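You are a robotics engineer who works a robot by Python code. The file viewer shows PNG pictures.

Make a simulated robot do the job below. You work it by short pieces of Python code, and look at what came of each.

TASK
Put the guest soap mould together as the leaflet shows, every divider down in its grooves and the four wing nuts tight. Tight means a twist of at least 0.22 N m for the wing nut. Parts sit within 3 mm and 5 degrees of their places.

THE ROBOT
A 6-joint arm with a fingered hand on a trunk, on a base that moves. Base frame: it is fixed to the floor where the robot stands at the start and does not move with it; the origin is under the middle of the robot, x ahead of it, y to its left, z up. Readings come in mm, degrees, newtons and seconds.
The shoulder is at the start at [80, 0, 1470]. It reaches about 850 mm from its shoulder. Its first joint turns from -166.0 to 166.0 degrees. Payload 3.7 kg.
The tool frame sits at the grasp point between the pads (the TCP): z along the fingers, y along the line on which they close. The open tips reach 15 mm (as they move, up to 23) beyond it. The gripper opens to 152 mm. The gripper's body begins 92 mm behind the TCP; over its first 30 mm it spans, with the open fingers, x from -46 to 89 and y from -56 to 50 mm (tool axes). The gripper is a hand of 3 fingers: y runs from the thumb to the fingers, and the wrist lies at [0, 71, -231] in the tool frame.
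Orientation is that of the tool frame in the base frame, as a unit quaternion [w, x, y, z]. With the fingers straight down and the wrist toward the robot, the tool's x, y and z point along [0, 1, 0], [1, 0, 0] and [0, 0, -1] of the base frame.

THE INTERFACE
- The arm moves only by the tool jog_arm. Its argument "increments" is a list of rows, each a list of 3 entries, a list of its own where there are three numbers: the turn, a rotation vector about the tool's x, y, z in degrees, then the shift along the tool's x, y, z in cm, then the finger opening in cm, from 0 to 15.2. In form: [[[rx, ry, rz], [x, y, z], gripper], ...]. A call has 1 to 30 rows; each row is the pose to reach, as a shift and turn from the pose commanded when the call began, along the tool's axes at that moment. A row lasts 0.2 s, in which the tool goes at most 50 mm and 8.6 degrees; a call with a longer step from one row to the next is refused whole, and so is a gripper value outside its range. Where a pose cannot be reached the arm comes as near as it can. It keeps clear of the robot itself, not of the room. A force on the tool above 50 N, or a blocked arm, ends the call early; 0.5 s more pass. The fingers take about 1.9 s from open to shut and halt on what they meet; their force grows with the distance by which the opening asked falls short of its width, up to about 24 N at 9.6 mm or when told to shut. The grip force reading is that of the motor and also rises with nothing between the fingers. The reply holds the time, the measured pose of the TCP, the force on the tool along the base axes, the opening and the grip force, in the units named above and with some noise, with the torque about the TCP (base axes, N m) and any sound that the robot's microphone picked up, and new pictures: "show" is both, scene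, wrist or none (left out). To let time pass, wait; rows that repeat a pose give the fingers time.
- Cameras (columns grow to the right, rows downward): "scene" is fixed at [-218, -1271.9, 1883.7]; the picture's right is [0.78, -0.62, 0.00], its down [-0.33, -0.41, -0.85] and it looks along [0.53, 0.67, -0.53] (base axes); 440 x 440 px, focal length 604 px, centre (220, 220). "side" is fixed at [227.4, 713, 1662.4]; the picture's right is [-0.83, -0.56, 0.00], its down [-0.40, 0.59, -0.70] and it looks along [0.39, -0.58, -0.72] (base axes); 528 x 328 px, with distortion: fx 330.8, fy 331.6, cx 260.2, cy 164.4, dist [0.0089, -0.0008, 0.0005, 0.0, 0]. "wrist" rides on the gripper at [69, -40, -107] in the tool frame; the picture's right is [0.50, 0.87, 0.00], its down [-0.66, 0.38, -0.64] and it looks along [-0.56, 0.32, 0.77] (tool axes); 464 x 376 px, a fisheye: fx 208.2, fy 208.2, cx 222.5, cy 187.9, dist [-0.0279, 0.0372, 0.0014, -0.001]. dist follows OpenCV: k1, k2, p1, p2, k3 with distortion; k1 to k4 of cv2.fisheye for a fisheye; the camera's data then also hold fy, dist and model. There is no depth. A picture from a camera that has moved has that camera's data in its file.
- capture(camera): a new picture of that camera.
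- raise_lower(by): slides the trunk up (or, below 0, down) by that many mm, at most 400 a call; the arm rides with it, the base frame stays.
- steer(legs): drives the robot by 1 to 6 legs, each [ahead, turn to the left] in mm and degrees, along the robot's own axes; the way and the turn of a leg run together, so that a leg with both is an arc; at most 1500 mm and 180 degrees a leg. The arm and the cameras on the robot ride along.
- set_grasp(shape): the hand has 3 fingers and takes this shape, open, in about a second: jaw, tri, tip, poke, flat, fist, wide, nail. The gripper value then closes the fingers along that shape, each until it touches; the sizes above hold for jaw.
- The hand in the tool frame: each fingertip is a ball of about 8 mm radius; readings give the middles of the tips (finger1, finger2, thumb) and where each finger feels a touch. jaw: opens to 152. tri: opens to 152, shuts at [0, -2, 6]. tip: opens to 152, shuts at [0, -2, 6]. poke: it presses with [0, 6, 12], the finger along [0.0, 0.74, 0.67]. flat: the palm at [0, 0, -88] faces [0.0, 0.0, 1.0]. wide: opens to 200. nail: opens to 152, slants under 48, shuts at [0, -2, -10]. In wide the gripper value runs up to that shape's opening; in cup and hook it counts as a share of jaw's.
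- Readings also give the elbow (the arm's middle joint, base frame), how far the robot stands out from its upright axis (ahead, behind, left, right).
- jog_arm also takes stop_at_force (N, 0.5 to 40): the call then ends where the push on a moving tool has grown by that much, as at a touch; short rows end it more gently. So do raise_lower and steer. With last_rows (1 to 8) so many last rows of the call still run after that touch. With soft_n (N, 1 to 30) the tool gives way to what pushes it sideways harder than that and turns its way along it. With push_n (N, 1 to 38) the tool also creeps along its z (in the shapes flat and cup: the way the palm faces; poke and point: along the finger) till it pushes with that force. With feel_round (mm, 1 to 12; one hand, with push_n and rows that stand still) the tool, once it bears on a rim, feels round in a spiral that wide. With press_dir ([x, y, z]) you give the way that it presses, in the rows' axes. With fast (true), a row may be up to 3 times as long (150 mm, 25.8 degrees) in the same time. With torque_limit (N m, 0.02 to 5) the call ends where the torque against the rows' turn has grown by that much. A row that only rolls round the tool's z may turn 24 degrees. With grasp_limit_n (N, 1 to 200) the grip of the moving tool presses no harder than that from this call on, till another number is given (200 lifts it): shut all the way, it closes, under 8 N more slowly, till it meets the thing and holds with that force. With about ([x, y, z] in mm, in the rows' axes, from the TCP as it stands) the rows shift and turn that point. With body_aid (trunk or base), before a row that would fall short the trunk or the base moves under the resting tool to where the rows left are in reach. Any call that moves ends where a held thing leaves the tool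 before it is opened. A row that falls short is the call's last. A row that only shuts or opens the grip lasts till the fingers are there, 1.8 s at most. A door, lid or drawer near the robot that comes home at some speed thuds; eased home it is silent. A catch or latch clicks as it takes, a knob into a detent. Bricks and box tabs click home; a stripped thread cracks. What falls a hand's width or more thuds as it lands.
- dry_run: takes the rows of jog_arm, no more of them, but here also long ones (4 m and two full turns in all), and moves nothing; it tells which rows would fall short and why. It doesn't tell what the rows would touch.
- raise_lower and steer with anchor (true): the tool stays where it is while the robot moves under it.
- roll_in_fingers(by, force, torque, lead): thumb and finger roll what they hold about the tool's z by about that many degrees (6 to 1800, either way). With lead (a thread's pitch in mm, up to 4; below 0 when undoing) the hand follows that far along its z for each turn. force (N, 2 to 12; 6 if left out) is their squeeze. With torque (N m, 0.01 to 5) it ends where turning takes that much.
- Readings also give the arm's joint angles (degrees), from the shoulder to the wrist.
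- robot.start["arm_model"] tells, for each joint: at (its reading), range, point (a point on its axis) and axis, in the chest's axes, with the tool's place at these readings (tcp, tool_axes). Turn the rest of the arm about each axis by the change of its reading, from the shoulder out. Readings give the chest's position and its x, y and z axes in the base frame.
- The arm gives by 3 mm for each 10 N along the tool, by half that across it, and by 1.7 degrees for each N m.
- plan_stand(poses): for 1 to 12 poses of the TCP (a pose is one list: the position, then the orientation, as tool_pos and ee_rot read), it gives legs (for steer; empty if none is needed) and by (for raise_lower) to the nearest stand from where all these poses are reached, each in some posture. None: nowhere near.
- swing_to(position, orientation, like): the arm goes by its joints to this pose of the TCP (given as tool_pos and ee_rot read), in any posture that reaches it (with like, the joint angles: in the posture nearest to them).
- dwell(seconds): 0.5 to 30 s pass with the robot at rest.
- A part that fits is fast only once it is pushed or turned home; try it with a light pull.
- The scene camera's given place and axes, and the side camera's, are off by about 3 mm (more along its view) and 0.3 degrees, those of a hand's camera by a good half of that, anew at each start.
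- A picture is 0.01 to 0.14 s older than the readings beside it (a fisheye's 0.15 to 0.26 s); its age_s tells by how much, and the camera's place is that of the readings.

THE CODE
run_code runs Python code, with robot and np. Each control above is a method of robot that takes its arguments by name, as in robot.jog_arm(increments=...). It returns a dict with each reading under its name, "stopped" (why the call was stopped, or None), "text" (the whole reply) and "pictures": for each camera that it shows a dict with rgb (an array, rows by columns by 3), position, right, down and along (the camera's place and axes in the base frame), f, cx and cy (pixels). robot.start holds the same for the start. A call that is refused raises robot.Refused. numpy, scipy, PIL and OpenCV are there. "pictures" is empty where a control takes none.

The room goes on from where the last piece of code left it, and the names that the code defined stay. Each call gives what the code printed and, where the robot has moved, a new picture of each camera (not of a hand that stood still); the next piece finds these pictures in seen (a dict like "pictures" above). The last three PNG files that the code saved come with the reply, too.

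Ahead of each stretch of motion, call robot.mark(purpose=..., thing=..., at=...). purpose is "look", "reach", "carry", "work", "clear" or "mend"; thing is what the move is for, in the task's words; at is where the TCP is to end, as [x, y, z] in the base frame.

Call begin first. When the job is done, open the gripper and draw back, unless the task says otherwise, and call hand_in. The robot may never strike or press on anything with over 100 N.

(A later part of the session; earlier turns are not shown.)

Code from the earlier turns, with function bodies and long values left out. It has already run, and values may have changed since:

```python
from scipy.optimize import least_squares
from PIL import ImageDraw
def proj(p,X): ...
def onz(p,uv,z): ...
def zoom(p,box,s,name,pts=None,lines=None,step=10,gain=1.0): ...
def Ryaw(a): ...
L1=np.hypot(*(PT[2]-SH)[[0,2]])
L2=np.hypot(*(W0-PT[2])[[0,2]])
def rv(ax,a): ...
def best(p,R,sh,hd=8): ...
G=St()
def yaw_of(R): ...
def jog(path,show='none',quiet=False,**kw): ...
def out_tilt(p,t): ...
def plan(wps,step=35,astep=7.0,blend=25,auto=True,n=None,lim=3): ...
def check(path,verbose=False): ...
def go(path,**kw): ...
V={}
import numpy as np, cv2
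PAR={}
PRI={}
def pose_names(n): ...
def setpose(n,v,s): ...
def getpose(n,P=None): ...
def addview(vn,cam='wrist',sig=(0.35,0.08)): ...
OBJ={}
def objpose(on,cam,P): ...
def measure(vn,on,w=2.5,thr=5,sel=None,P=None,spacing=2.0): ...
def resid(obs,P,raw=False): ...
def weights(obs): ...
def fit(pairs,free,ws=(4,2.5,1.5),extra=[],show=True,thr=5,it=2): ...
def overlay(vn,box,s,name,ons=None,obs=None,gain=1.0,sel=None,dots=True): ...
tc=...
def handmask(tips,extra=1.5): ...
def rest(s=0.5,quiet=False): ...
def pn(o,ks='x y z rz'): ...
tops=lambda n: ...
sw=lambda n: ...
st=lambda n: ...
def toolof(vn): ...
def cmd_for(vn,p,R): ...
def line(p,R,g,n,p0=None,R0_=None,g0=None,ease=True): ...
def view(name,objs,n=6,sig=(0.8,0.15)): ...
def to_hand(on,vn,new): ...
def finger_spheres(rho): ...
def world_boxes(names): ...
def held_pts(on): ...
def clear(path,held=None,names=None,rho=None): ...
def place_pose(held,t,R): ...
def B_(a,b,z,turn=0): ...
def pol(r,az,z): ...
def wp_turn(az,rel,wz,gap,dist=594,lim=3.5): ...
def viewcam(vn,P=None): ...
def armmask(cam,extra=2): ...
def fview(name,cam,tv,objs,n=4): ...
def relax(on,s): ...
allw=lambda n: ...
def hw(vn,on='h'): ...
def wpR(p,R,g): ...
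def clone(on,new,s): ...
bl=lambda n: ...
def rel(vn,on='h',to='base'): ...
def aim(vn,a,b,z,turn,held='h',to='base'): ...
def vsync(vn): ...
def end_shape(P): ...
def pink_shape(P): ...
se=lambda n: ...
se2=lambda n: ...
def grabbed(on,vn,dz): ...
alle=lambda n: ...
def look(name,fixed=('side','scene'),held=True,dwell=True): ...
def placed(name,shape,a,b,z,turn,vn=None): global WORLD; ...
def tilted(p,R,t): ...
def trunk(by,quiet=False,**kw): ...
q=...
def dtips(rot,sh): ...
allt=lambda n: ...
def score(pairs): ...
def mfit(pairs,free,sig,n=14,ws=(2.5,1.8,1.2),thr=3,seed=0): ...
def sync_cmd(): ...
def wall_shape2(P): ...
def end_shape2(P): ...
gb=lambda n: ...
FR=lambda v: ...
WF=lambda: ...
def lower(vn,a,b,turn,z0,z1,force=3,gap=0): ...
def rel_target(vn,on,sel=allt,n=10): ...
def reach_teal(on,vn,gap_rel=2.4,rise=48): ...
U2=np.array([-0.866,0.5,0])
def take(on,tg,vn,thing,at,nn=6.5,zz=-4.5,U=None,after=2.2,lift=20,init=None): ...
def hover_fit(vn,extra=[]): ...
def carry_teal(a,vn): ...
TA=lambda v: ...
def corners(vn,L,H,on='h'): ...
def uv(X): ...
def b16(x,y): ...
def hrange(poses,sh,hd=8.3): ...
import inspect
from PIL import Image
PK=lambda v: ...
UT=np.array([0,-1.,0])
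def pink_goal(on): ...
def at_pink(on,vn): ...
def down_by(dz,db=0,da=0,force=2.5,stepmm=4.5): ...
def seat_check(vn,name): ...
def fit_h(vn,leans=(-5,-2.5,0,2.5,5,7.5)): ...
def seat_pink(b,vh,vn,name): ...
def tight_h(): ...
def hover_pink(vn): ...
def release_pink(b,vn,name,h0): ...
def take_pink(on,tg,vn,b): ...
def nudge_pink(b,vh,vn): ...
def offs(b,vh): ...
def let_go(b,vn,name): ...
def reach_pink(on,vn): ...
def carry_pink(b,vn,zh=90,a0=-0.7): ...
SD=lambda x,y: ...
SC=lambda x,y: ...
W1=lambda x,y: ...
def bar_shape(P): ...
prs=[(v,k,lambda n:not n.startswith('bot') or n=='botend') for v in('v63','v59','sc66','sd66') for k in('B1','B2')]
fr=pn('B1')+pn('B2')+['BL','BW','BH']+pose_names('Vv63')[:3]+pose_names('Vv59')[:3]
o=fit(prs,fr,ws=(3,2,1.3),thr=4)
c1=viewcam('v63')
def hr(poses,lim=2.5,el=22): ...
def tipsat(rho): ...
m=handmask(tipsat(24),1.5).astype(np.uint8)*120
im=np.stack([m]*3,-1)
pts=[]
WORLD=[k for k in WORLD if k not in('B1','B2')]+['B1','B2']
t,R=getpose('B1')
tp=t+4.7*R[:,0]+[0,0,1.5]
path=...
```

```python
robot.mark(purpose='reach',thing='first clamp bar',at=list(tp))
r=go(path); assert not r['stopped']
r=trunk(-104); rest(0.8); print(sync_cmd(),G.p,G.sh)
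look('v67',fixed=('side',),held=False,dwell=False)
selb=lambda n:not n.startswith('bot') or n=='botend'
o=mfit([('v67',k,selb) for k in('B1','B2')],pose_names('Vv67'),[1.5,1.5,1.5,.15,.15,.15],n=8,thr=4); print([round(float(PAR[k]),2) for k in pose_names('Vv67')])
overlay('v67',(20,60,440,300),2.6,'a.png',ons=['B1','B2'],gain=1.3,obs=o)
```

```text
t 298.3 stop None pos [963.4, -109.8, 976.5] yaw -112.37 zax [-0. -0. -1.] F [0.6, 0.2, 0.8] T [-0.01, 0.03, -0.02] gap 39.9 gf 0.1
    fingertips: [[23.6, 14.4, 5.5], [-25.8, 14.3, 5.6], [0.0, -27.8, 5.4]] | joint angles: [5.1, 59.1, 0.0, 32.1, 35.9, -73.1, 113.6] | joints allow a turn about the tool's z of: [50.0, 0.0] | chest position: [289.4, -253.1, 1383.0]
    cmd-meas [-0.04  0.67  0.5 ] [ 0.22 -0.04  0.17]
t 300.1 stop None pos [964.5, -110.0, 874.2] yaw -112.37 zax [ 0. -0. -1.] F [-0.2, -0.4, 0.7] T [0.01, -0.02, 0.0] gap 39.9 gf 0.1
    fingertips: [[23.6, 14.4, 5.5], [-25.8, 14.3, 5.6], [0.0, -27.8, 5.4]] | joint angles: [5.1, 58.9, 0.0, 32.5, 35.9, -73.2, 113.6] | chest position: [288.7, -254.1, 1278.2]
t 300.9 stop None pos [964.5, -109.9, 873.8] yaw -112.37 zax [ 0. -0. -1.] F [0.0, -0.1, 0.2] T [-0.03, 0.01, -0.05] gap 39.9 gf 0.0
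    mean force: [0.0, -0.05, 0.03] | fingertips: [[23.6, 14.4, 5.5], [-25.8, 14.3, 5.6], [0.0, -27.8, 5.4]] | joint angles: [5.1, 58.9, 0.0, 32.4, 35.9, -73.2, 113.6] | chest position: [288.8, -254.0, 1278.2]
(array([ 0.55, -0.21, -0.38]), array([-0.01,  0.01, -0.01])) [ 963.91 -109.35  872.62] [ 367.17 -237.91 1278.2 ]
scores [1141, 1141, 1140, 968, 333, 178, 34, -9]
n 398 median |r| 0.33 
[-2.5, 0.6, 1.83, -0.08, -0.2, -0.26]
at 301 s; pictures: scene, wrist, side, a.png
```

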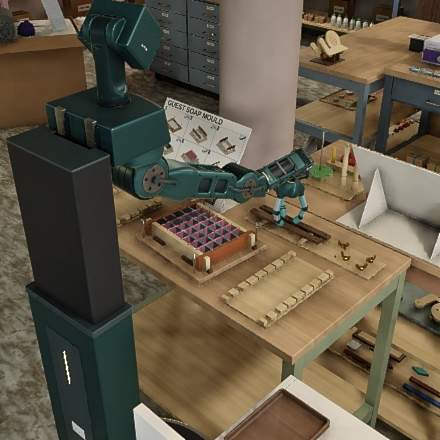

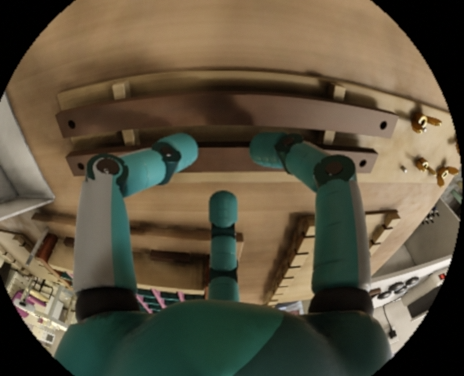

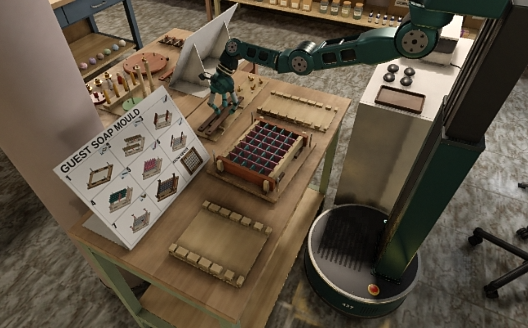

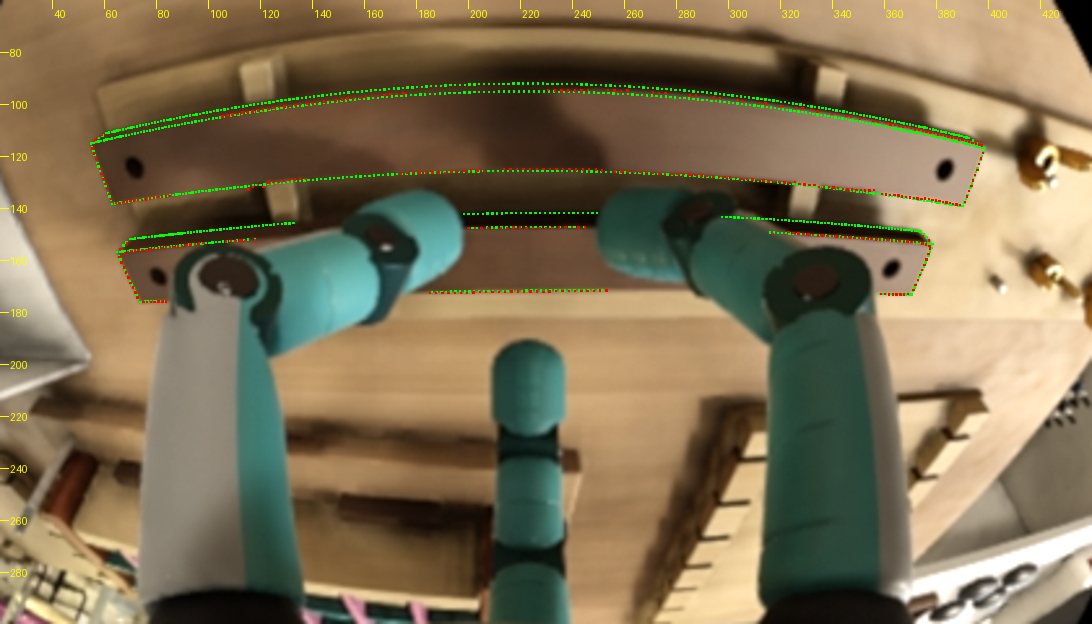

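```python
prs=[(v,k,selb) for v in('v63','v59','v67','sc66','sd66') for k in('B1','B2')]
fr=pn('B1')+pn('B2')+['BL','BW','BH']+pose_names('Vv63')[:3]+pose_names('Vv59')[:3]+pose_names('Vv67')
relax('Vv67',[1.5,1.5,1.5,.2,.2,.2])
o=fit(prs,fr,ws=(2,1.3),thr=4); print([round(float(PAR[k]),2) for k in pose_names('Vv67')])
def blob(img,uv0,r=7,dark=True):
    g=img.astype(float).mean(2); u0,v0=uv0
    for it in range(3):
        ys,xs=np.mgrid[int(v0-r):int(v0+r)+2,int(u0-r):int(u0+r)+2]; d=np.hypot(xs+0.5-u0,ys+0.5-v0); w=g[ys,xs]
        bg=np.median(w[(d>r-1.5)&(d<=r)]); lo=w[d<r].min() if dark else w[d<r].max()
        a=np.clip((bg-w)/(bg-lo),0,1); a=np.clip((a-0.15)/0.7,0,1)*(d<r)
        u0,v0=(a*(xs+0.5)).sum()/a.sum(),(a*(ys+0.5)).sum()/a.sum()
    return np.array([u0,v0]),a.sum()
c=viewcam('v67')
for k in('B1','B2'):
    t,R=getpose(k)
    for s in(-1,1):
        X=t+R@[0,s*124.1,0]; u,A_=blob(V['v67']['rgb'],proj(c,X)[0])
        J=np.stack([proj(c,X+R[:,0])[0]-proj(c,X)[0],proj(c,X+R[:,1])[0]-proj(c,X)[0]])
        print(k,s,u.round(1),(R.T@(onz(c,u[None],t[2])[0]-t)).round(2),'dia',round(2*np.sqrt(A_/abs(np.linalg.det(J))/np.pi),2))
pt,Rt_=toolof('v67'); t,R=getpose('B1'); print('tool in bar',R.T@(pt-t),yaw_of(Rt_)-PAR['B1.rz']); t2,_=getpose('B2'); print('B2 in B1',R.T@(t2-t))
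zoom(V['v67'],(370,90,464,200),9,'a.png',gain=1.2)
```

```text
n 1214 median |r| 0.13 B1.x=958.56(0.34)  B1.y=-109.62(0.37)  B1.z=849.57(0.31)  B1.rz=7.84(0.06)  B2.x=997.98(0.36)  B2.y=-111.46(0.37)  B2.z=849.55(0.30)  B2.rz=7.38(0.05)  BL=139.18(0.27)  BW=10.83(0.05)  BH=8.72(0.18)
[-2.62, 0.55, 1.49, -0.02, -0.17, -0.32]
B1 -1 [362.8 163.4] [  -0.14 -124.27    0.  ] dia 7.18
B1 1 [ 81.7 166.5] [ -0.34 123.82   0.  ] dia 7.35
B2 -1 [383.4 125.4] [   0.11 -124.69    0.  ] dia 7.21
B2 1 [ 71.7 124.4] [  0.06 124.29   0.  ] dia 7.08
tool in bar [ 4.16 -0.64 24.46] -120.39742148295963
B2 in B1 [38.8  -7.2  -0.01]
at 301 s; pictures: a.png
```

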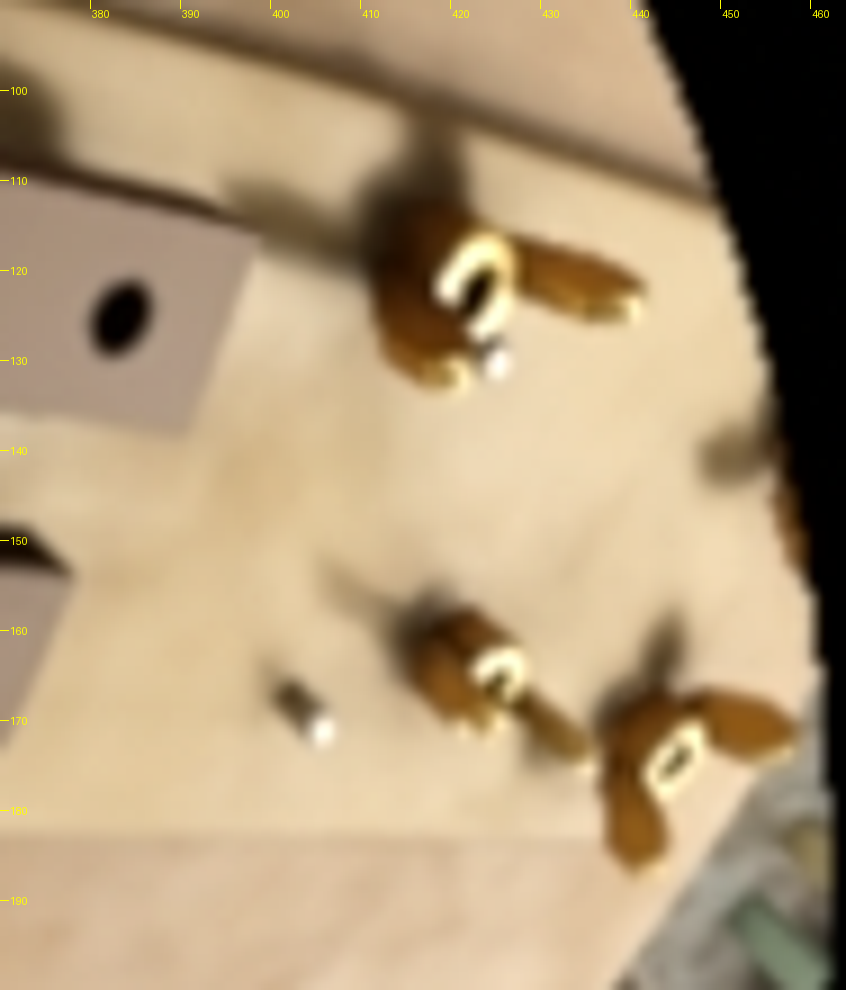

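```python
t,R=getpose('B1'); p1_,R1_=cmd_for('v67',t+R@[4.4,0,1.5],Ryaw(PAR['B1.rz']-120))
print((p1_-G.p).round(2))
path=line(p1_,R1_,4.0,4); assert check(path)>1
r=jog(path,stop_at_force=4); assert not r['stopped']
r=jog([(G.p,G.R,2.6),(G.p,G.R,2.6)]); r=rest(0.5)
look('v68',fixed=(),held=False,dwell=False)
zoom(V['v68'],(20,60,440,300),2.6,'a.png',gain=1.3)
```

```text
[  0.15   0.67 -22.96]
rows 4 min margin -99.0
Traceback (most recent call last):
  File "code137", line 3, in <module>
    path=line(p1_,R1_,4.0,4); assert check(path)>1
                                     ^^^^^^^^^^^^^
AssertionError
at 301 s; pictures: none, as the robot has not moved
```

```python
r=trunk(-23,stop_at_force=4); assert not r['stopped']
rest(0.5); print(sync_cmd(),G.p)
look('v68',fixed=(),held=False,dwell=False)
relax('Vv68',[2,2,2,.25,.25,.25]); setpose('Vv68',[PAR[k] for k in pose_names('Vv67')],[2,2,2,.25,.25,.25])
o=mfit([('v68',k,selb) for k in('B1','B2')],pose_names('Vv68'),[1.,1.,1.,.1,.1,.1],n=8,thr=4)
pt,Rt_=toolof('v68'); t,R=getpose('B1'); print('tool in bar',R.T@(pt-t),yaw_of(Rt_)-PAR['B1.rz'])
overlay('v68',(20,60,440,300),2.6,'a.png',ons=['B1','B2'],gain=1.3,obs=o)
```

```text
t 303.0 stop None pos [963.8, -109.5, 849.4] yaw -112.37 zax [ 0. -0. -1.] F [-0.7, -0.7, 0.4] T [0.03, -0.03, -0.02] gap 39.8 gf 0.1
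    fingertips: [[23.6, 14.4, 5.5], [-25.8, 14.3, 5.6], [0.0, -27.8, 5.4]] | joint angles: [5.0, 59.2, 0.0, 31.2, 36.1, -72.4, 113.0] | chest position: [288.6, -253.6, 1258.7]
t 303.5 stop None pos [964.0, -109.4, 849.4] yaw -112.37 zax [ 0. -0. -1.] F [0.0, -0.8, 0.0] T [-0.02, -0.03, -0.04] gap 39.8 gf 0.0
    mean force: [-0.14, -0.42, 0.31] | fingertips: [[23.6, 14.4, 5.5], [-25.8, 14.3, 5.6], [0.0, -27.8, 5.4]] | joint angles: [5.0, 59.2, 0.0, 31.2, 36.1, -72.4, 113.0] | chest position: [288.7, -253.5, 1258.7]
(array([0., 0., 0.]), array([0., 0., 0.])) [ 963.91 -109.35  849.62]
scores [971, 971, 971, 971, 971, 961, 680, 588]
n 353 median |r| 0.25 
tool in bar [2.62 1.56 1.62] -121.0127756498263
at 304 s; pictures: scene, wrist, side, a.png
```

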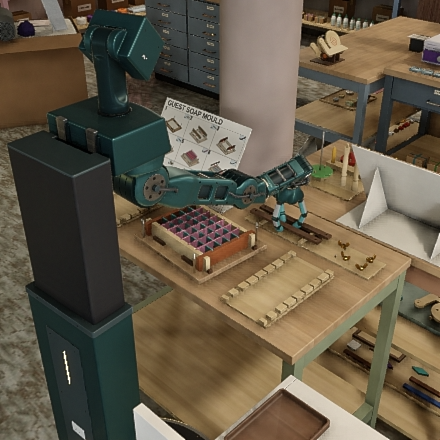

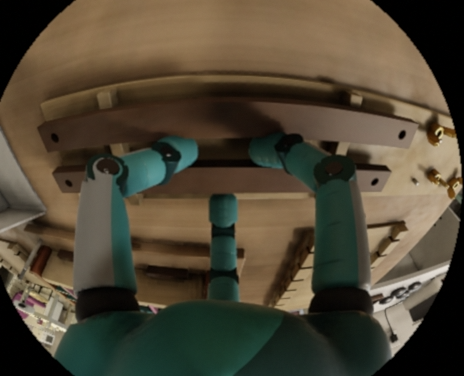

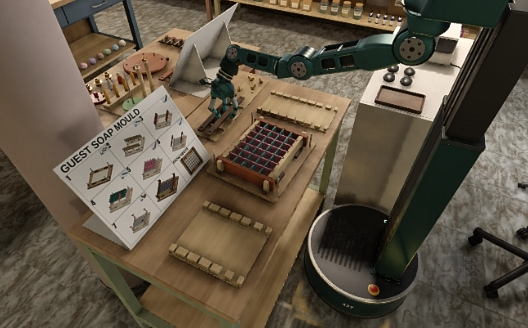

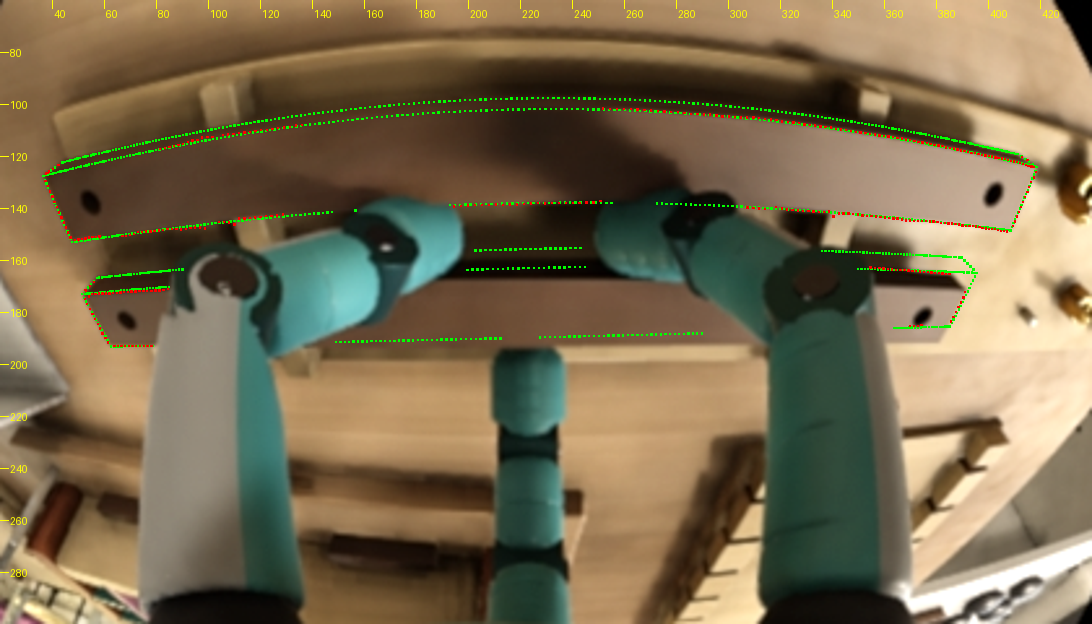

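```python
r=jog([(G.p,G.R,2.6),(G.p,G.R,2.6)]); r=rest(0.5)
look('v69',fixed=(),held=False,dwell=False)
zoom(V['v69'],(20,60,440,300),2.6,'a.png',gain=1.3)
```

```text
t 304.8 stop None pos [963.9, -109.4, 849.3] yaw -112.37 zax [ 0. -0. -1.] F [-0.5, 0.0, -0.4] T [0.03, 0.03, 0.0] gap 30.4 gf 6.6
    mean force: [0.03, -0.13, 0.02] | fingertips: [[12.1, 7.0, 2.2], [-21.8, 13.4, 5.3], [0.1, -16.4, 3.2]] | touch: [[7.2, 9.6, 2.9], [-17.3, 10.0, 6.4], [-5.1, -12.8, 3.3]] | joint angles: [5.1, 59.2, 0.0, 31.2, 36.1, -72.4, 113.0] | joints allow a turn about the tool's z of: [50.0, 0.0] | chest position: [288.7, -253.5, 1258.7]
    cmd-meas [0.01 0.05 0.32] [0.24 0.08 0.16]
t 305.3 stop None pos [964.0, -109.4, 849.2] yaw -112.37 zax [ 0. -0. -1.] F [-0.5, -0.1, 0.7] T [0.02, -0.02, 0.0] gap 31.1 gf 8.2
    mean force: [-0.16, 0.02, -0.03] | fingertips: [[12.1, 7.0, 2.2], [-21.8, 13.4, 5.3], [-0.5, -16.6, 3.7]] | touch: [[8.1, 9.3, 3.2], [-17.5, 9.3, 6.4], [-4.9, -14.0, 3.4]] | joint angles: [5.0, 59.2, 0.0, 31.2, 36.1, -72.4, 113.0] | chest position: [288.7, -253.5, 1258.7]
at 305 s; pictures: scene, wrist, side, a.png
```

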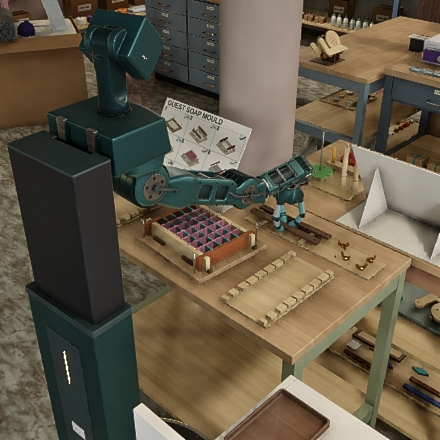

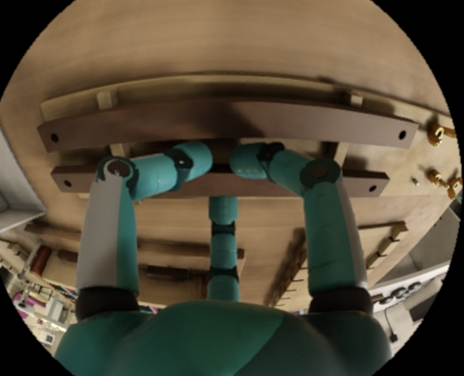

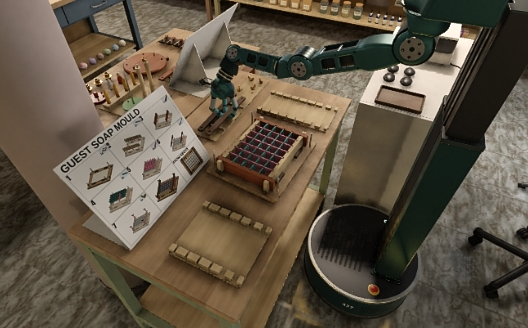

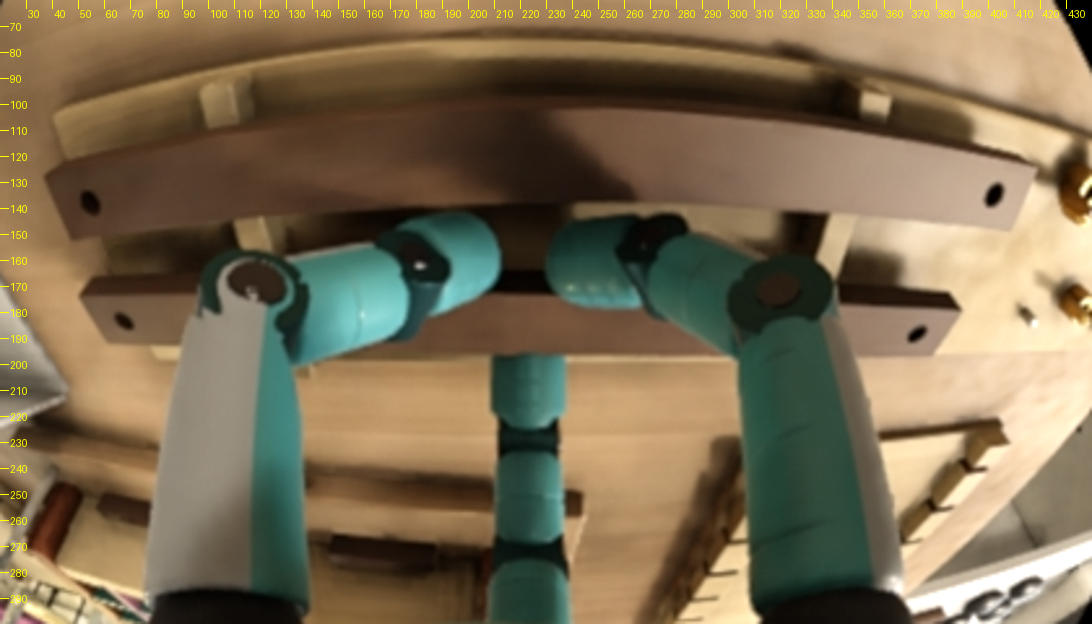

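```python
robot.mark(purpose='carry',thing='first clamp bar',at=list(B_(0,124.1,56)[0]))
r=trunk(15); rest(0.6); WORLD.remove('B1')
OBJ['h']=dict(shape=bar_shape,frame='tool')
look('v70',fixed=('side',),dwell=False)
clone('B1','tmp',[3]*6); PAR['tmp.z']+=15; PAR['tmp.x']-=5; to_hand('tmp','v70','h'); print([round(PAR[k],1) for k in pose_names('h')])
def holes_obs(vn,on='h'):
    c=viewcam(vn); t,R=objpose(on,c,PAR); out=[]
    for s in(-1,1):
        u0=proj(c,t+R@[0,s*124.2,0])[0]
        g=cv2.GaussianBlur(V[vn]['rgb'].astype(np.float32).mean(2),(0,0),1.5); x0,y0=int(u0[0])-9,int(u0[1])-9
        sub=g[max(y0,0):y0+19,x0:x0+19]-cv2.GaussianBlur(g,(0,0),4)[max(y0,0):y0+19,x0:x0+19]; iy,ix=np.unravel_index(sub.argmin(),sub.shape)
        out.append(blob(V[vn]['rgb'],(x0+ix+.5,max(y0,0)+iy+.5),r=6.5)[0])
    return out
ho=holes_obs('v70'); print(ho)
zoom(V['v70'],(20,100,440,260),2.6,'a.png',gain=1.3,pts=ho)
```

```text
t 306.2 stop None pos [964.0, -109.1, 865.0] yaw -112.37 zax [-0. -0. -1.] F [-0.7, 0.3, -0.5] T [-0.02, -0.03, -0.01] gap 29.4 gf 6.7
    fingertips: [[12.2, 6.7, 3.3], [-21.8, 13.4, 5.3], [0.4, -17.1, 3.8]] | touch: [[7.1, 9.5, 3.2], [-16.1, 10.1, 6.2], [-4.9, -14.0, 3.8]] | joint angles: [5.0, 58.5, 0.0, 33.0, 35.9, -73.3, 113.8] | chest position: [288.6, -253.1, 1270.7]
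t 306.9 stop None pos [964.3, -109.1, 865.5] yaw -112.37 zax [ 0. -0. -1.] F [-0.3, 0.0, -0.3] T [0.0, -0.01, -0.01] gap 31.0 gf 8.0
    mean force: [-0.23, 0.04, -0.73] | fingertips: [[12.6, 7.4, 2.0], [-21.8, 13.4, 5.3], [0.2, -17.9, 3.8]] | touch: [[8.4, 9.5, 3.2], [-17.4, 9.7, 5.1], [-5.1, -14.9, 4.0]] | joint angles: [5.0, 58.6, 0.0, 33.0, 35.9, -73.4, 113.8] | chest position: [288.6, -253.1, 1270.7]
[-9.5, 1.9, -0.4, -179.8, 0.1, -30.2]
[array([373.85, 191.05]), array([ 69.08, 180.94])]
at 307 s; pictures: scene, wrist, side, a.png
```

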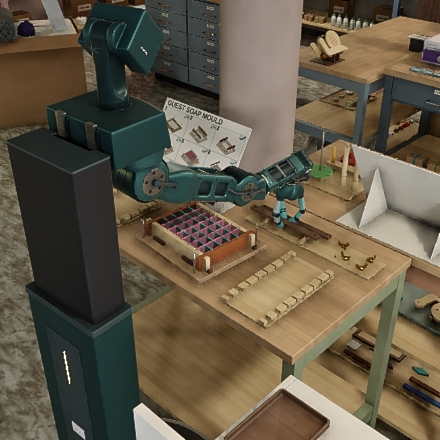

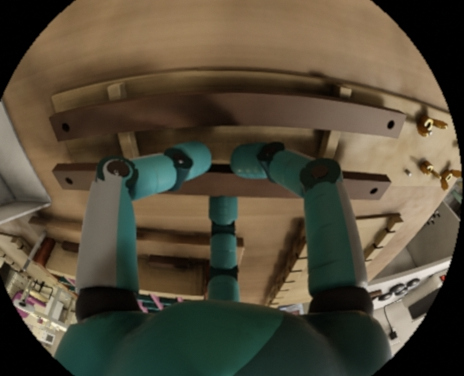

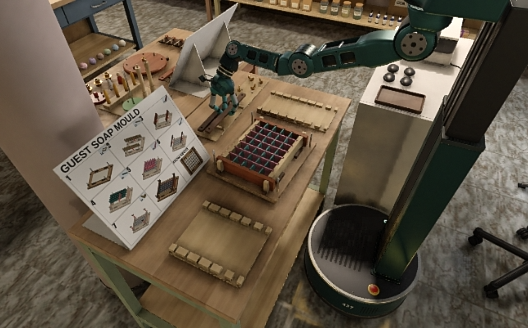

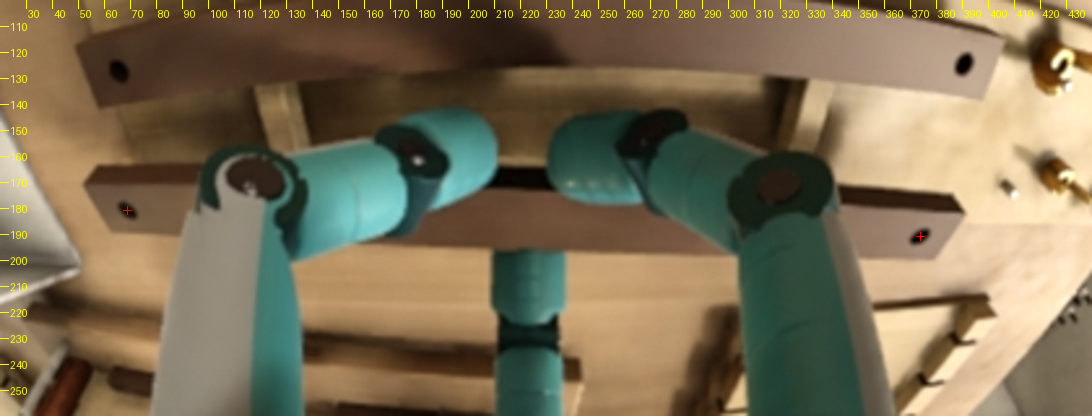

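```python
def jfit(pairs,free,fn,ws=(3,2,1.3),thr=4,show=True):
    for w in ws:
        obs=[]
        for pr in pairs: obs+=measure(pr[0],pr[1],w=w,sel=pr[2] if len(pr)>2 else None,thr=thr)
        wt=weights(obs) if obs else None
        def f(x):
            P=dict(PAR); P.update(zip(free,x)); out=[fn(P),[(P[k]-PRI[k][0])/PRI[k][1] for k in free]]
            if obs: r=resid(obs,P); out.append(np.sign(r)*0.5*np.sqrt(np.log1p((r/0.5)**2))*wt)
            return np.concatenate(out)
        s=least_squares(f,[PAR[k] for k in free],diff_step=None,x_scale=1.0,max_nfev=25)
        PAR.update(zip(free,map(float,s.x)))
    sd=np.sqrt(np.diag(np.linalg.inv(s.jac.T@s.jac)))
    if show: print('n',len(resid(obs,PAR)) if obs else 0,'med %.2f'%np.median(np.abs(resid(obs,PAR))) if obs else '','pts',np.round(fn(PAR),1),' '.join('%s=%.2f(%.2f)'%(k,PAR[k],e) for k,e in zip(free,sd)))
    return obs
obs=measure('v70','B2',w=2,thr=4); print(type(obs),np.percentile(weights(obs),[0,50,100]),np.percentile(np.abs(resid(obs,PAR)),[50]))
HL=124.2
def hole_res(vn,ho,on='h',sig=0.15):
    def fn(P):
        c=viewcam(vn,P); t,R=objpose(on,c,P)
        return np.concatenate([(proj(c,t+R@[0,s*HL,0])[0]-u)/sig for s,u in zip((-1,1),ho) if u is not None])
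    return fn
def fit_bar(vn,sig=[3,3,1.5,3,5,4]):
    relax('h',sig); ho=holes_obs(vn)
    jfit([],pose_names('h'),hole_res(vn,ho),ws=(1,),show=False)
    o=jfit([(vn,'h',allt)],pose_names('h'),hole_res(vn,ho),ws=(2.5,1.8,1.2)); return o,ho
setpose('h',[-7,4,1.5,180,0,-28],[3,3,1.5,3,5,4])
o,ho=fit_bar('v70'); print(hw('v70'))
overlay('v70',(20,130,440,230),2.6,'a.png',ons=['h'],gain=1.3,obs=o)
```

```text
<class 'list'> [0.93 1.02 3.32] [1.41]
n 220 med 0.19 pts [-1.2 -0.7  1.  -0.6] h.x=-7.65(0.29) h.y=4.12(0.52) h.z=0.57(0.08) h.rx=179.18(0.21) h.ry=5.22(0.48) h.rz=-28.19(0.18)
(array([ 954.43, -112.35,  863.56]), array([-1.02, -5.08,  5.86]))
at 307 s; pictures: a.png
```

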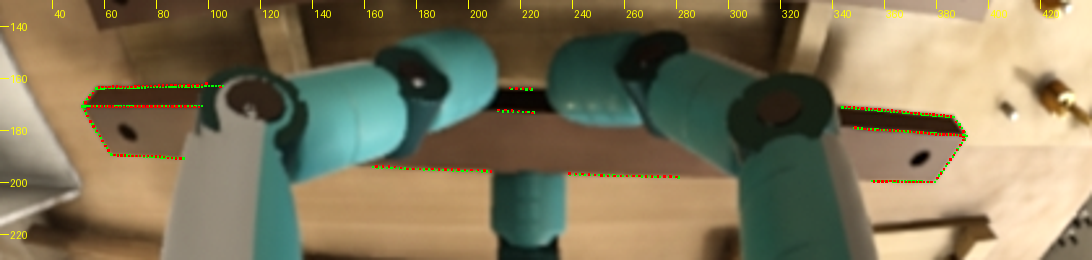

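```python
def bar_target(b,z,turn): return place_pose('h',*B_(0,b,z,turn))
for turn in(90,-90):
    pp,pR=bar_target(124.1,80,turn); print(turn,pp.round(1),round(yaw_of(pR),1),pR[:,2].round(3),hr([(pp+[0,0,z],pR) for z in(-27,0,22)]))
print(sync_cmd(),G.p,G.sh)
```

```text
90 [691.9 133.7 920.4] -24.5 [-0.01 -0.09 -1.  ] (1399, 1409)
-90 [693.1 116.4 920.4] 155.5 [ 0.01  0.09 -1.  ] (1289, 1479)
(array([-0.48,  0.18,  0.53]), array([-0.,  0.,  0.])) [ 963.43 -109.17  865.16] [ 366.97 -237.01 1270.7 ]
at 307 s; pictures: scene, wrist, side
```

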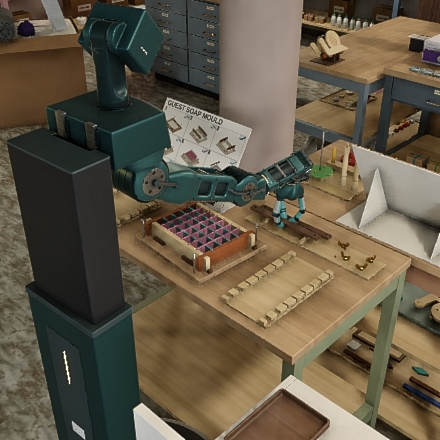

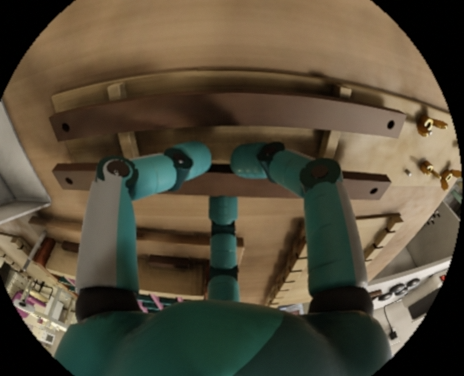

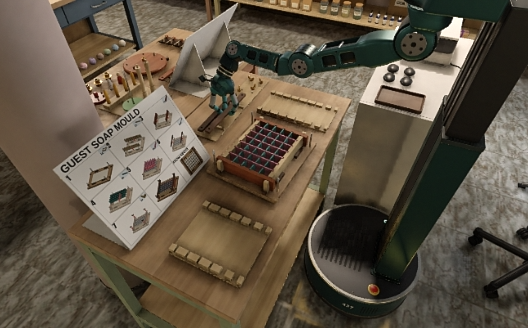

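```python
def bar_target(b,z,turn,roll=0,a=0):
    t,R=B_(a,b,z,turn); return place_pose('h',t,R@rv([0,1,0],roll))
for roll in(0,-2.5,-5):
    pp,pR=bar_target(124.1,80,90,roll); print(roll,pR[:,2].round(3),hr([(pp+[0,0,z],pR) for z in(-27,0,22)]))
    for h in(1400,1415,1430):
        print('  ',h,[None if (q:=best(pp+[0,0,z],pR,np.r_[G.sh[:2],h],G.hd)[1]) is None else q[[2,4]].round(0).tolist() for z in(-27,0,22,45)])
```

```text
0 [-0.01 -0.09 -1.  ] (1399, 1409)
   1400 [[31.0, -99.0], [42.0, -107.0], [49.0, -111.0], [54.0, -115.0]]
   1415 [None, [37.0, -103.0], [45.0, -108.0], [50.0, -113.0]]
   1430 [None, [29.0, -98.0], [40.0, -105.0], [47.0, -110.0]]
-2.5 [-0.01 -0.05 -1.  ] (1399, 1419)
   1400 [[37.0, -101.0], [46.0, -108.0], [52.0, -112.0], [57.0, -116.0]]
   1415 [[29.0, -96.0], [42.0, -104.0], [48.0, -109.0], [54.0, -113.0]]
   1430 [None, [35.0, -100.0], [44.0, -106.0], [50.0, -110.0]]
-5 [-0.01 -0.01 -1.  ] (1399, 1429)
   1400 [[41.0, -102.0], [50.0, -108.0], [55.0, -112.0], [60.0, -116.0]]
   1415 [[35.0, -98.0], [45.0, -105.0], [52.0, -109.0], [57.0, -113.0]]
   1430 [[25.0, -93.0], [40.0, -102.0], [48.0, -107.0], [53.0, -111.0]]
at 307 s; pictures: none, as the robot has not moved
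```

```python
r=trunk(134); rest(0.5); print(sync_cmd(),G.p,G.sh)
pp,pR=bar_target(124.1,81,90,-1.5)
w=wpR(pp+[0,0,15],pR,2.6)
path=plan([(np.array([830,-40,975.]),-85,2.6,0.3*w[3]),(np.array([735,70,945.]),-42,2.6,0.8*w[3]),w,wpR(pp,pR,2.6)],blend=20,step=32,astep=6)
clear(path,'h'); m=check(path,True); print(G.maxtilt)
```

```text
t 309.1 stop None pos [963.6, -110.4, 997.9] yaw -112.37 zax [-0. -0. -1.] F [-0.4, -0.1, -0.8] T [0.01, 0.0, 0.0] gap 31.3 gf 9.8
    fingertips: [[12.6, 7.4, 2.0], [-21.8, 13.4, 5.3], [-0.1, -17.5, 2.9]] | touch: [[7.6, 10.0, 3.6], [-17.3, 10.1, 5.1], [-5.8, -13.8, 3.5]] | joint angles: [5.1, 58.8, 0.0, 32.8, 35.9, -73.3, 113.7] | chest position: [289.2, -253.3, 1404.6]
t 309.6 stop None pos [964.1, -109.2, 997.8] yaw -112.37 zax [ 0. -0. -1.] F [-0.1, 0.2, 0.3] T [0.03, 0.0, 0.02] gap 31.3 gf 9.4
    mean force: [-0.05, 0.12, -0.37] | fingertips: [[12.6, 7.4, 2.0], [-21.8, 13.4, 5.3], [-0.1, -17.5, 2.9]] | touch: [[8.0, 10.1, 2.5], [-17.2, 10.6, 4.4], [-5.7, -13.5, 4.4]] | joint angles: [5.1, 58.8, 0.0, 32.8, 35.9, -73.4, 113.7] | chest position: [288.9, -253.3, 1404.6]
(array([-0.02, -0.25, -0.3 ]), array([ 0., -0., -0.])) [ 963.41 -109.42  998.86] [ 367.27 -237.21 1404.6 ]
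77:leaflet/p 76:leaflet/p 77:stud/h 69:stud/p 60:stud/p 57:stud/p 56:stud/p 57:stud/p 59:wF/h 55:wF/h 51:wF/h 48:wF/h 33:stud/p 21:stud/p 18:stud/p 12:stud/p 2:stud/p
[ 950. -102.  996.] -109 tilt 0 2.6 [  5.  55.  40.  36. -78. 114.]
[923. -88. 992.] -104 tilt 0 2.6 [  3.  49.  52.  36. -84. 114.]
[895. -74. 987.] -98 tilt 1 2.6 [  1.  45.  60.  37. -90. 114.]
[868. -60. 982.] -93 tilt 1 2.6 [ -1.  41.  66.  38. -94. 113.]
[841. -46. 977.] -87 tilt 1 2.6 [ -3.  38.  72.  38. -98. 111.]
[822. -31. 972.] -81 tilt 1 2.6 [  -5.   36.   74.   39. -100.  109.]
[809. -16. 968.] -76 tilt 2 2.6 [  -7.   36.   73.   40. -102.  106.]
[796.  -1. 964.] -70 tilt 2 2.6 [ -10.   36.   72.   40. -104.  103.]
[783.  14. 960.] -64 tilt 2 2.6 [ -12.   36.   71.   40. -106.  100.]
[770.  29. 956.] -58 tilt 2 2.6 [ -14.   36.   70.   40. -107.   97.]
[758.  44. 952.] -52 tilt 3 2.6 [ -17.   37.   68.   40. -109.   93.]
[745.  59. 948.] -46 tilt 3 2.6 [ -19.   38.   65.   39. -110.   90.]
[731.  76. 944.] -41 tilt 3 2.6 [ -22.   39.   63.   39. -111.   86.]
[717.  96. 942.] -35 tilt 3 2.6 [ -25.   40.   58.   38. -111.   83.]
[703. 117. 939.] -29 tilt 4 2.6 [ -28.   43.   53.   37. -110.   79.]
[692. 133. 932.] -25 tilt 4 2.6 [ -31.   45.   47.   36. -109.   75.]
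[692. 134. 922.] -24 tilt 4 2.6 [ -31.   46.   44.   36. -107.   73.]
rows 17 min margin 4.3
0
at 310 s; pictures: scene, wrist, side
```

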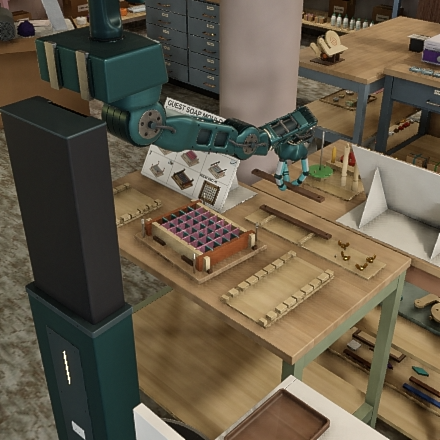

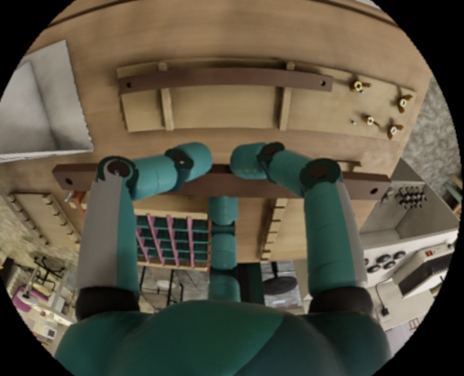

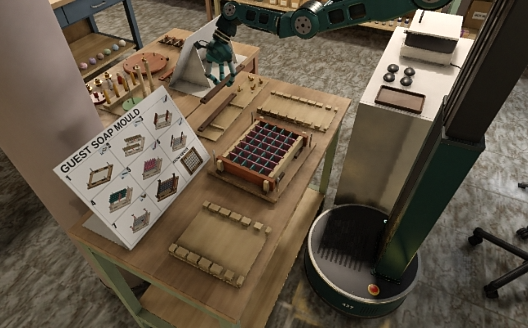

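```python
look('v71',fixed=(),dwell=False); o,ho=fit_bar('v71'); print(ho)
def stud_shape(P):
    E=[]
    for sg in(-1,1):
        E.append(('rod',(0,0,-62),(0,0,-19),sg*P['Sr'])); E.append(('thr',(0,0,-13),(0,0,-1.5),sg*P['Sr2']))
    return E,[]
SN={'SNR':(-1,-1),'SFR':(1,-1),'SNL':(-1,1),'SFL':(1,1)}
for k,(sa_,sb_) in SN.items(): setpose(k,[sa_*124.1,sb_*124.1,68,0,0,0],[1.5,1.5,2,.01,.01,.01]); OBJ[k]=dict(shape=stud_shape,frame='base')
vs=['v14','v18','v22','v26','v29','v32','v38','v43','v51','v56','v60','v64']
FW=lambda v:[(v,k,s) for k,s in(('wF',allw),('wN',allw),('eR',alle),('eL',alle)) if k in V[v]['objs']]+[(v,k,st) for k in V[v]['objs'] if k[0]=='T']
for v in vs:
    relax('V'+v,[2,2,2,.3,.3,.3]); o=mfit(FW(v),pose_names('V'+v),[1,1,1,.1,.1,.1],n=4,thr=5)
    c=viewcam(v); print(v,{k:(proj(c,B_(s[0]*124.1,s[1]*124.1,68)[0])[0].round(0).tolist()) for k,s in SN.items()})
```

```text
n 212 med 0.26 pts [-0.6 -0.4  0.4 -0.4] h.x=-7.92(0.29) h.y=3.76(0.54) h.z=0.10(0.08) h.rx=179.04(0.21) h.ry=5.36(0.50) h.rz=-28.44(0.19)
[array([374.05, 191.21]), array([ 68.96, 181.57])]
scores [790, 790, 790, 784]
n 254 median |r| 0.27 
v14 {'SNR': [358.0, 165.0], 'SFR': [81.0, 168.0], 'SNL': [288.0, 273.0], 'SFL': [149.0, 278.0]}
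scores [1064, 1062, 1062, 1050]
n 293 median |r| 0.25 
v18 {'SNR': [151.0, 293.0], 'SFR': [297.0, 295.0], 'SNL': [83.0, 170.0], 'SFL': [366.0, 171.0]}
scores [2192, 2192, 2192, 2192]
n 643 median |r| 0.18 
v22 {'SNR': [311.0, 271.0], 'SFR': [394.0, 86.0], 'SNL': [136.0, 273.0], 'SFL': [50.0, 87.0]}
scores [3780, 3780, 3779, 3777]
n 978 median |r| 0.20 
v26 {'SNR': [316.0, 252.0], 'SFR': [407.0, 41.0], 'SNL': [129.0, 255.0], 'SFL': [32.0, 45.0]}
scores [4184, 4184, 4184, 4159]
n 1168 median |r| 0.29 
v29 {'SNR': [325.0, 239.0], 'SFR': [426.0, -4.0], 'SNL': [117.0, 239.0], 'SFL': [20.0, -11.0]}
scores [3090, 3090, 3090, 3071]
n 930 median |r| 0.14 
v32 {'SNR': [335.0, 215.0], 'SFR': [428.0, -58.0], 'SNL': [107.0, 217.0], 'SFL': [13.0, -62.0]}
scores [3025, 3025, 3025, 3025]
n 864 median |r| 0.30 
v38 {'SNR': [295.0, 272.0], 'SFR': [428.0, 158.0], 'SNL': [127.0, 234.0], 'SFL': [269.0, -38.0]}
scores [3529, 3529, 3529, 3529]
n 1038 median |r| 0.25 
v43 {'SNR': [282.0, 278.0], 'SFR': [432.0, 151.0], 'SNL': [101.0, 217.0], 'SFL': [219.0, -66.0]}
scores [3816, 3816, 3816, 3816]
n 1089 median |r| 0.24 
v51 {'SNR': [262.0, 268.0], 'SFR': [417.0, 131.0], 'SNL': [72.0, 208.0], 'SFL': [158.0, -93.0]}
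scores [4337, 4337, 4337, 4337]
n 1196 median |r| 0.28 
v56 {'SNR': [243.0, 267.0], 'SFR': [413.0, 112.0], 'SNL': [47.0, 193.0], 'SFL': [106.0, -109.0]}
scores [4237, 4237, 4237, 4237]
n 1218 median |r| 0.28 
v60 {'SNR': [221.0, 265.0], 'SFR': [393.0, 81.0], 'SNL': [25.0, 184.0], 'SFL': [62.0, -106.0]}
scores [3834, 3829, 3829, 3829]
n 1107 median |r| 0.31 
v64 {'SNR': [195.0, 258.0], 'SFR': [368.0, 47.0], 'SNL': [4.0, 174.0], 'SFL': [23.0, -108.0]}
at 310 s; pictures: none, as the robot has not moved
```

```python
def tile(items,name,r=16,s=7,gain=1.3,cols=4):
    ims=[]
    for vn,uv_,lab,lines in items:
        img=V[vn]['rgb'] if isinstance(vn,str) else vn
        x0,y0=int(uv_[0])-r,int(uv_[1])-r; pad=np.pad(img,((60,60),(60,60),(0,0)))
        a=np.clip(pad[y0+60:y0+60+2*r,x0+60:x0+60+2*r].astype(float)*gain,0,255).astype(np.uint8)
        im=Image.fromarray(a).resize((2*r*s,2*r*s),Image.BICUBIC); d=ImageDraw.Draw(im); d.text((2,2),lab,fill=(255,255,0))
        for L in lines:
            for u,v in L: d.point(((u-x0)*s,(v-y0)*s),fill=(0,255,0)); d.point(((u-x0)*s+1,(v-y0)*s),fill=(0,255,0))
        ims.append(im)
    rows=(len(ims)+cols-1)//cols; out=Image.new('RGB',(cols*2*r*s,rows*2*r*s))
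    for i,im in enumerate(ims): out.paste(im,((i%cols)*2*r*s,(i//cols)*2*r*s))
    out.save(name)
def circ(c,t,R,r,z=0,n=20): a=np.linspace(0,2*np.pi,n,endpoint=False); return proj(c,t+np.c_[r*np.cos(a),r*np.sin(a),np.full(n,z)]@R.T)
def stud_item(v,k):
    c=viewcam(v); t,R=objpose(k,c,PAR); return (v,proj(c,t+[0,0,-6])[0],v+' '+k,[circ(c,t,R,2.5),circ(c,t,R,2.5,-15)])
SV={'SNR':['v14','v29','v32','v51','v60','v64'],'SFR':['v14','v22','v26','v51','v60','v64'],'SNL':['v14','v18','v51','v56','v60'],'SFL':['v14','v18','v22','v26']}
tile([stud_item(v,k) for k in SV for v in SV[k]],'a.png',cols=5,r=16,s=7)
```

```text
at 310 s; pictures: a.png
```

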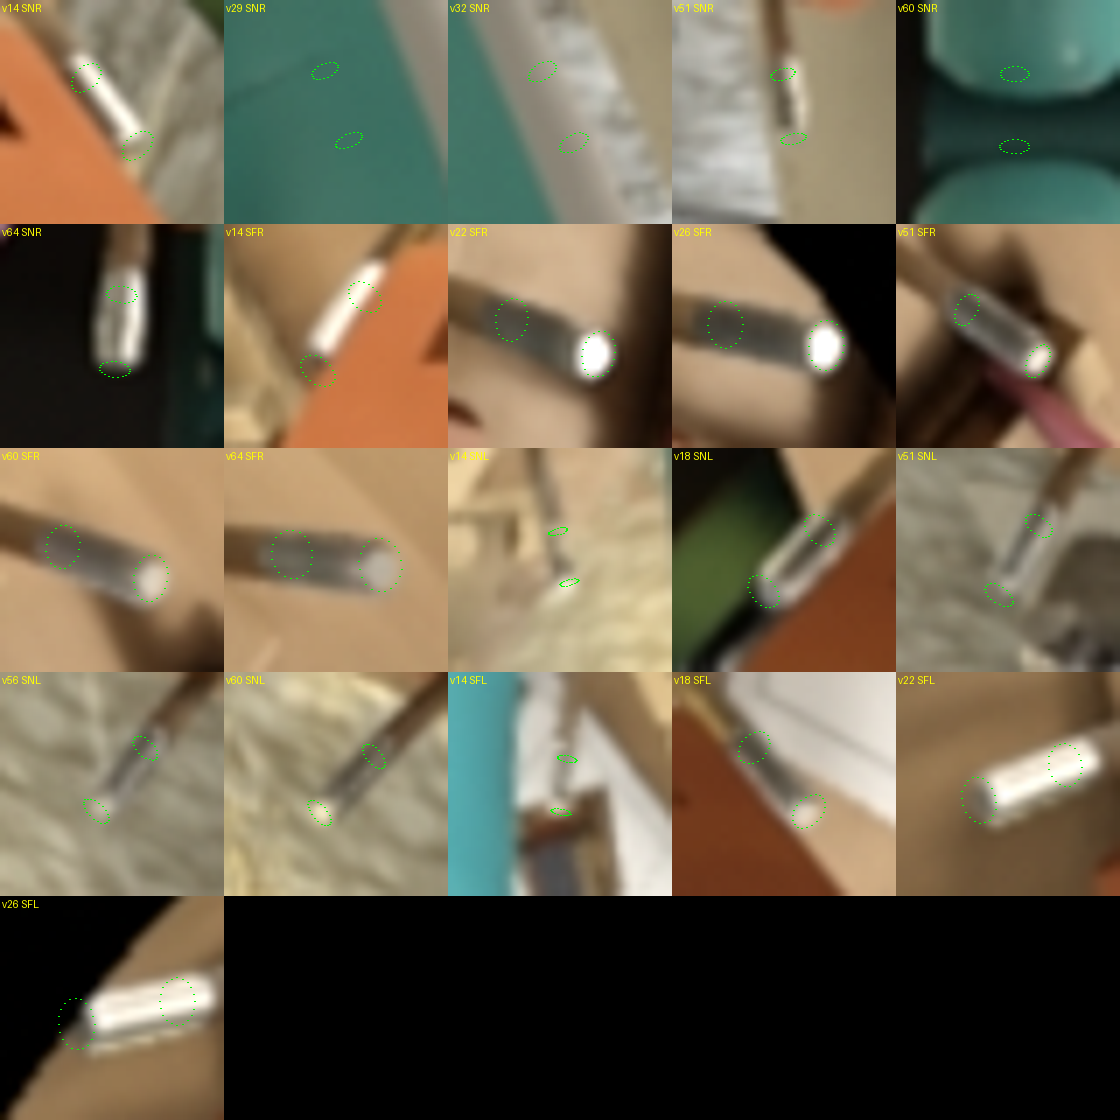

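```python
SV={'SNR':['v14','v51','v56','v64','v43','v38'],'SFR':['v14','v22','v26','v51','v56','v60','v64'],'SNL':['v14','v18','v51','v56','v60'],'SFL':['v14','v18','v22','v26']}
print(PRI['Sr'],PRI['Sr2'])
PRI['Sr']=(2.5,.5); PRI['Sr2']=(2.5,.5)
prs=[(v,k,allt) for k in SV for v in SV[k]]
fr=sum([pn(k,'x y') for k in SV],[])+['Sr','Sr2']
o=fit(prs,fr,ws=(2,1.3),thr=4)
tile([stud_item(v,k) for k in SV for v in SV[k]],'a.png',cols=5,r=16,s=7)
```

```text
(2.0, 5) (3.0, 5)
n 483 median |r| 0.27 SNR.x=-123.81(0.11)  SNR.y=-123.63(0.08)  SFR.x=123.89(0.04)  SFR.y=-124.02(0.08)  SNL.x=-123.35(0.12)  SNL.y=123.43(0.08)  SFL.x=123.55(0.06)  SFL.y=123.61(0.11)  Sr=2.73(0.03)  Sr2=2.82(0.03)
at 310 s; pictures: a.png
```

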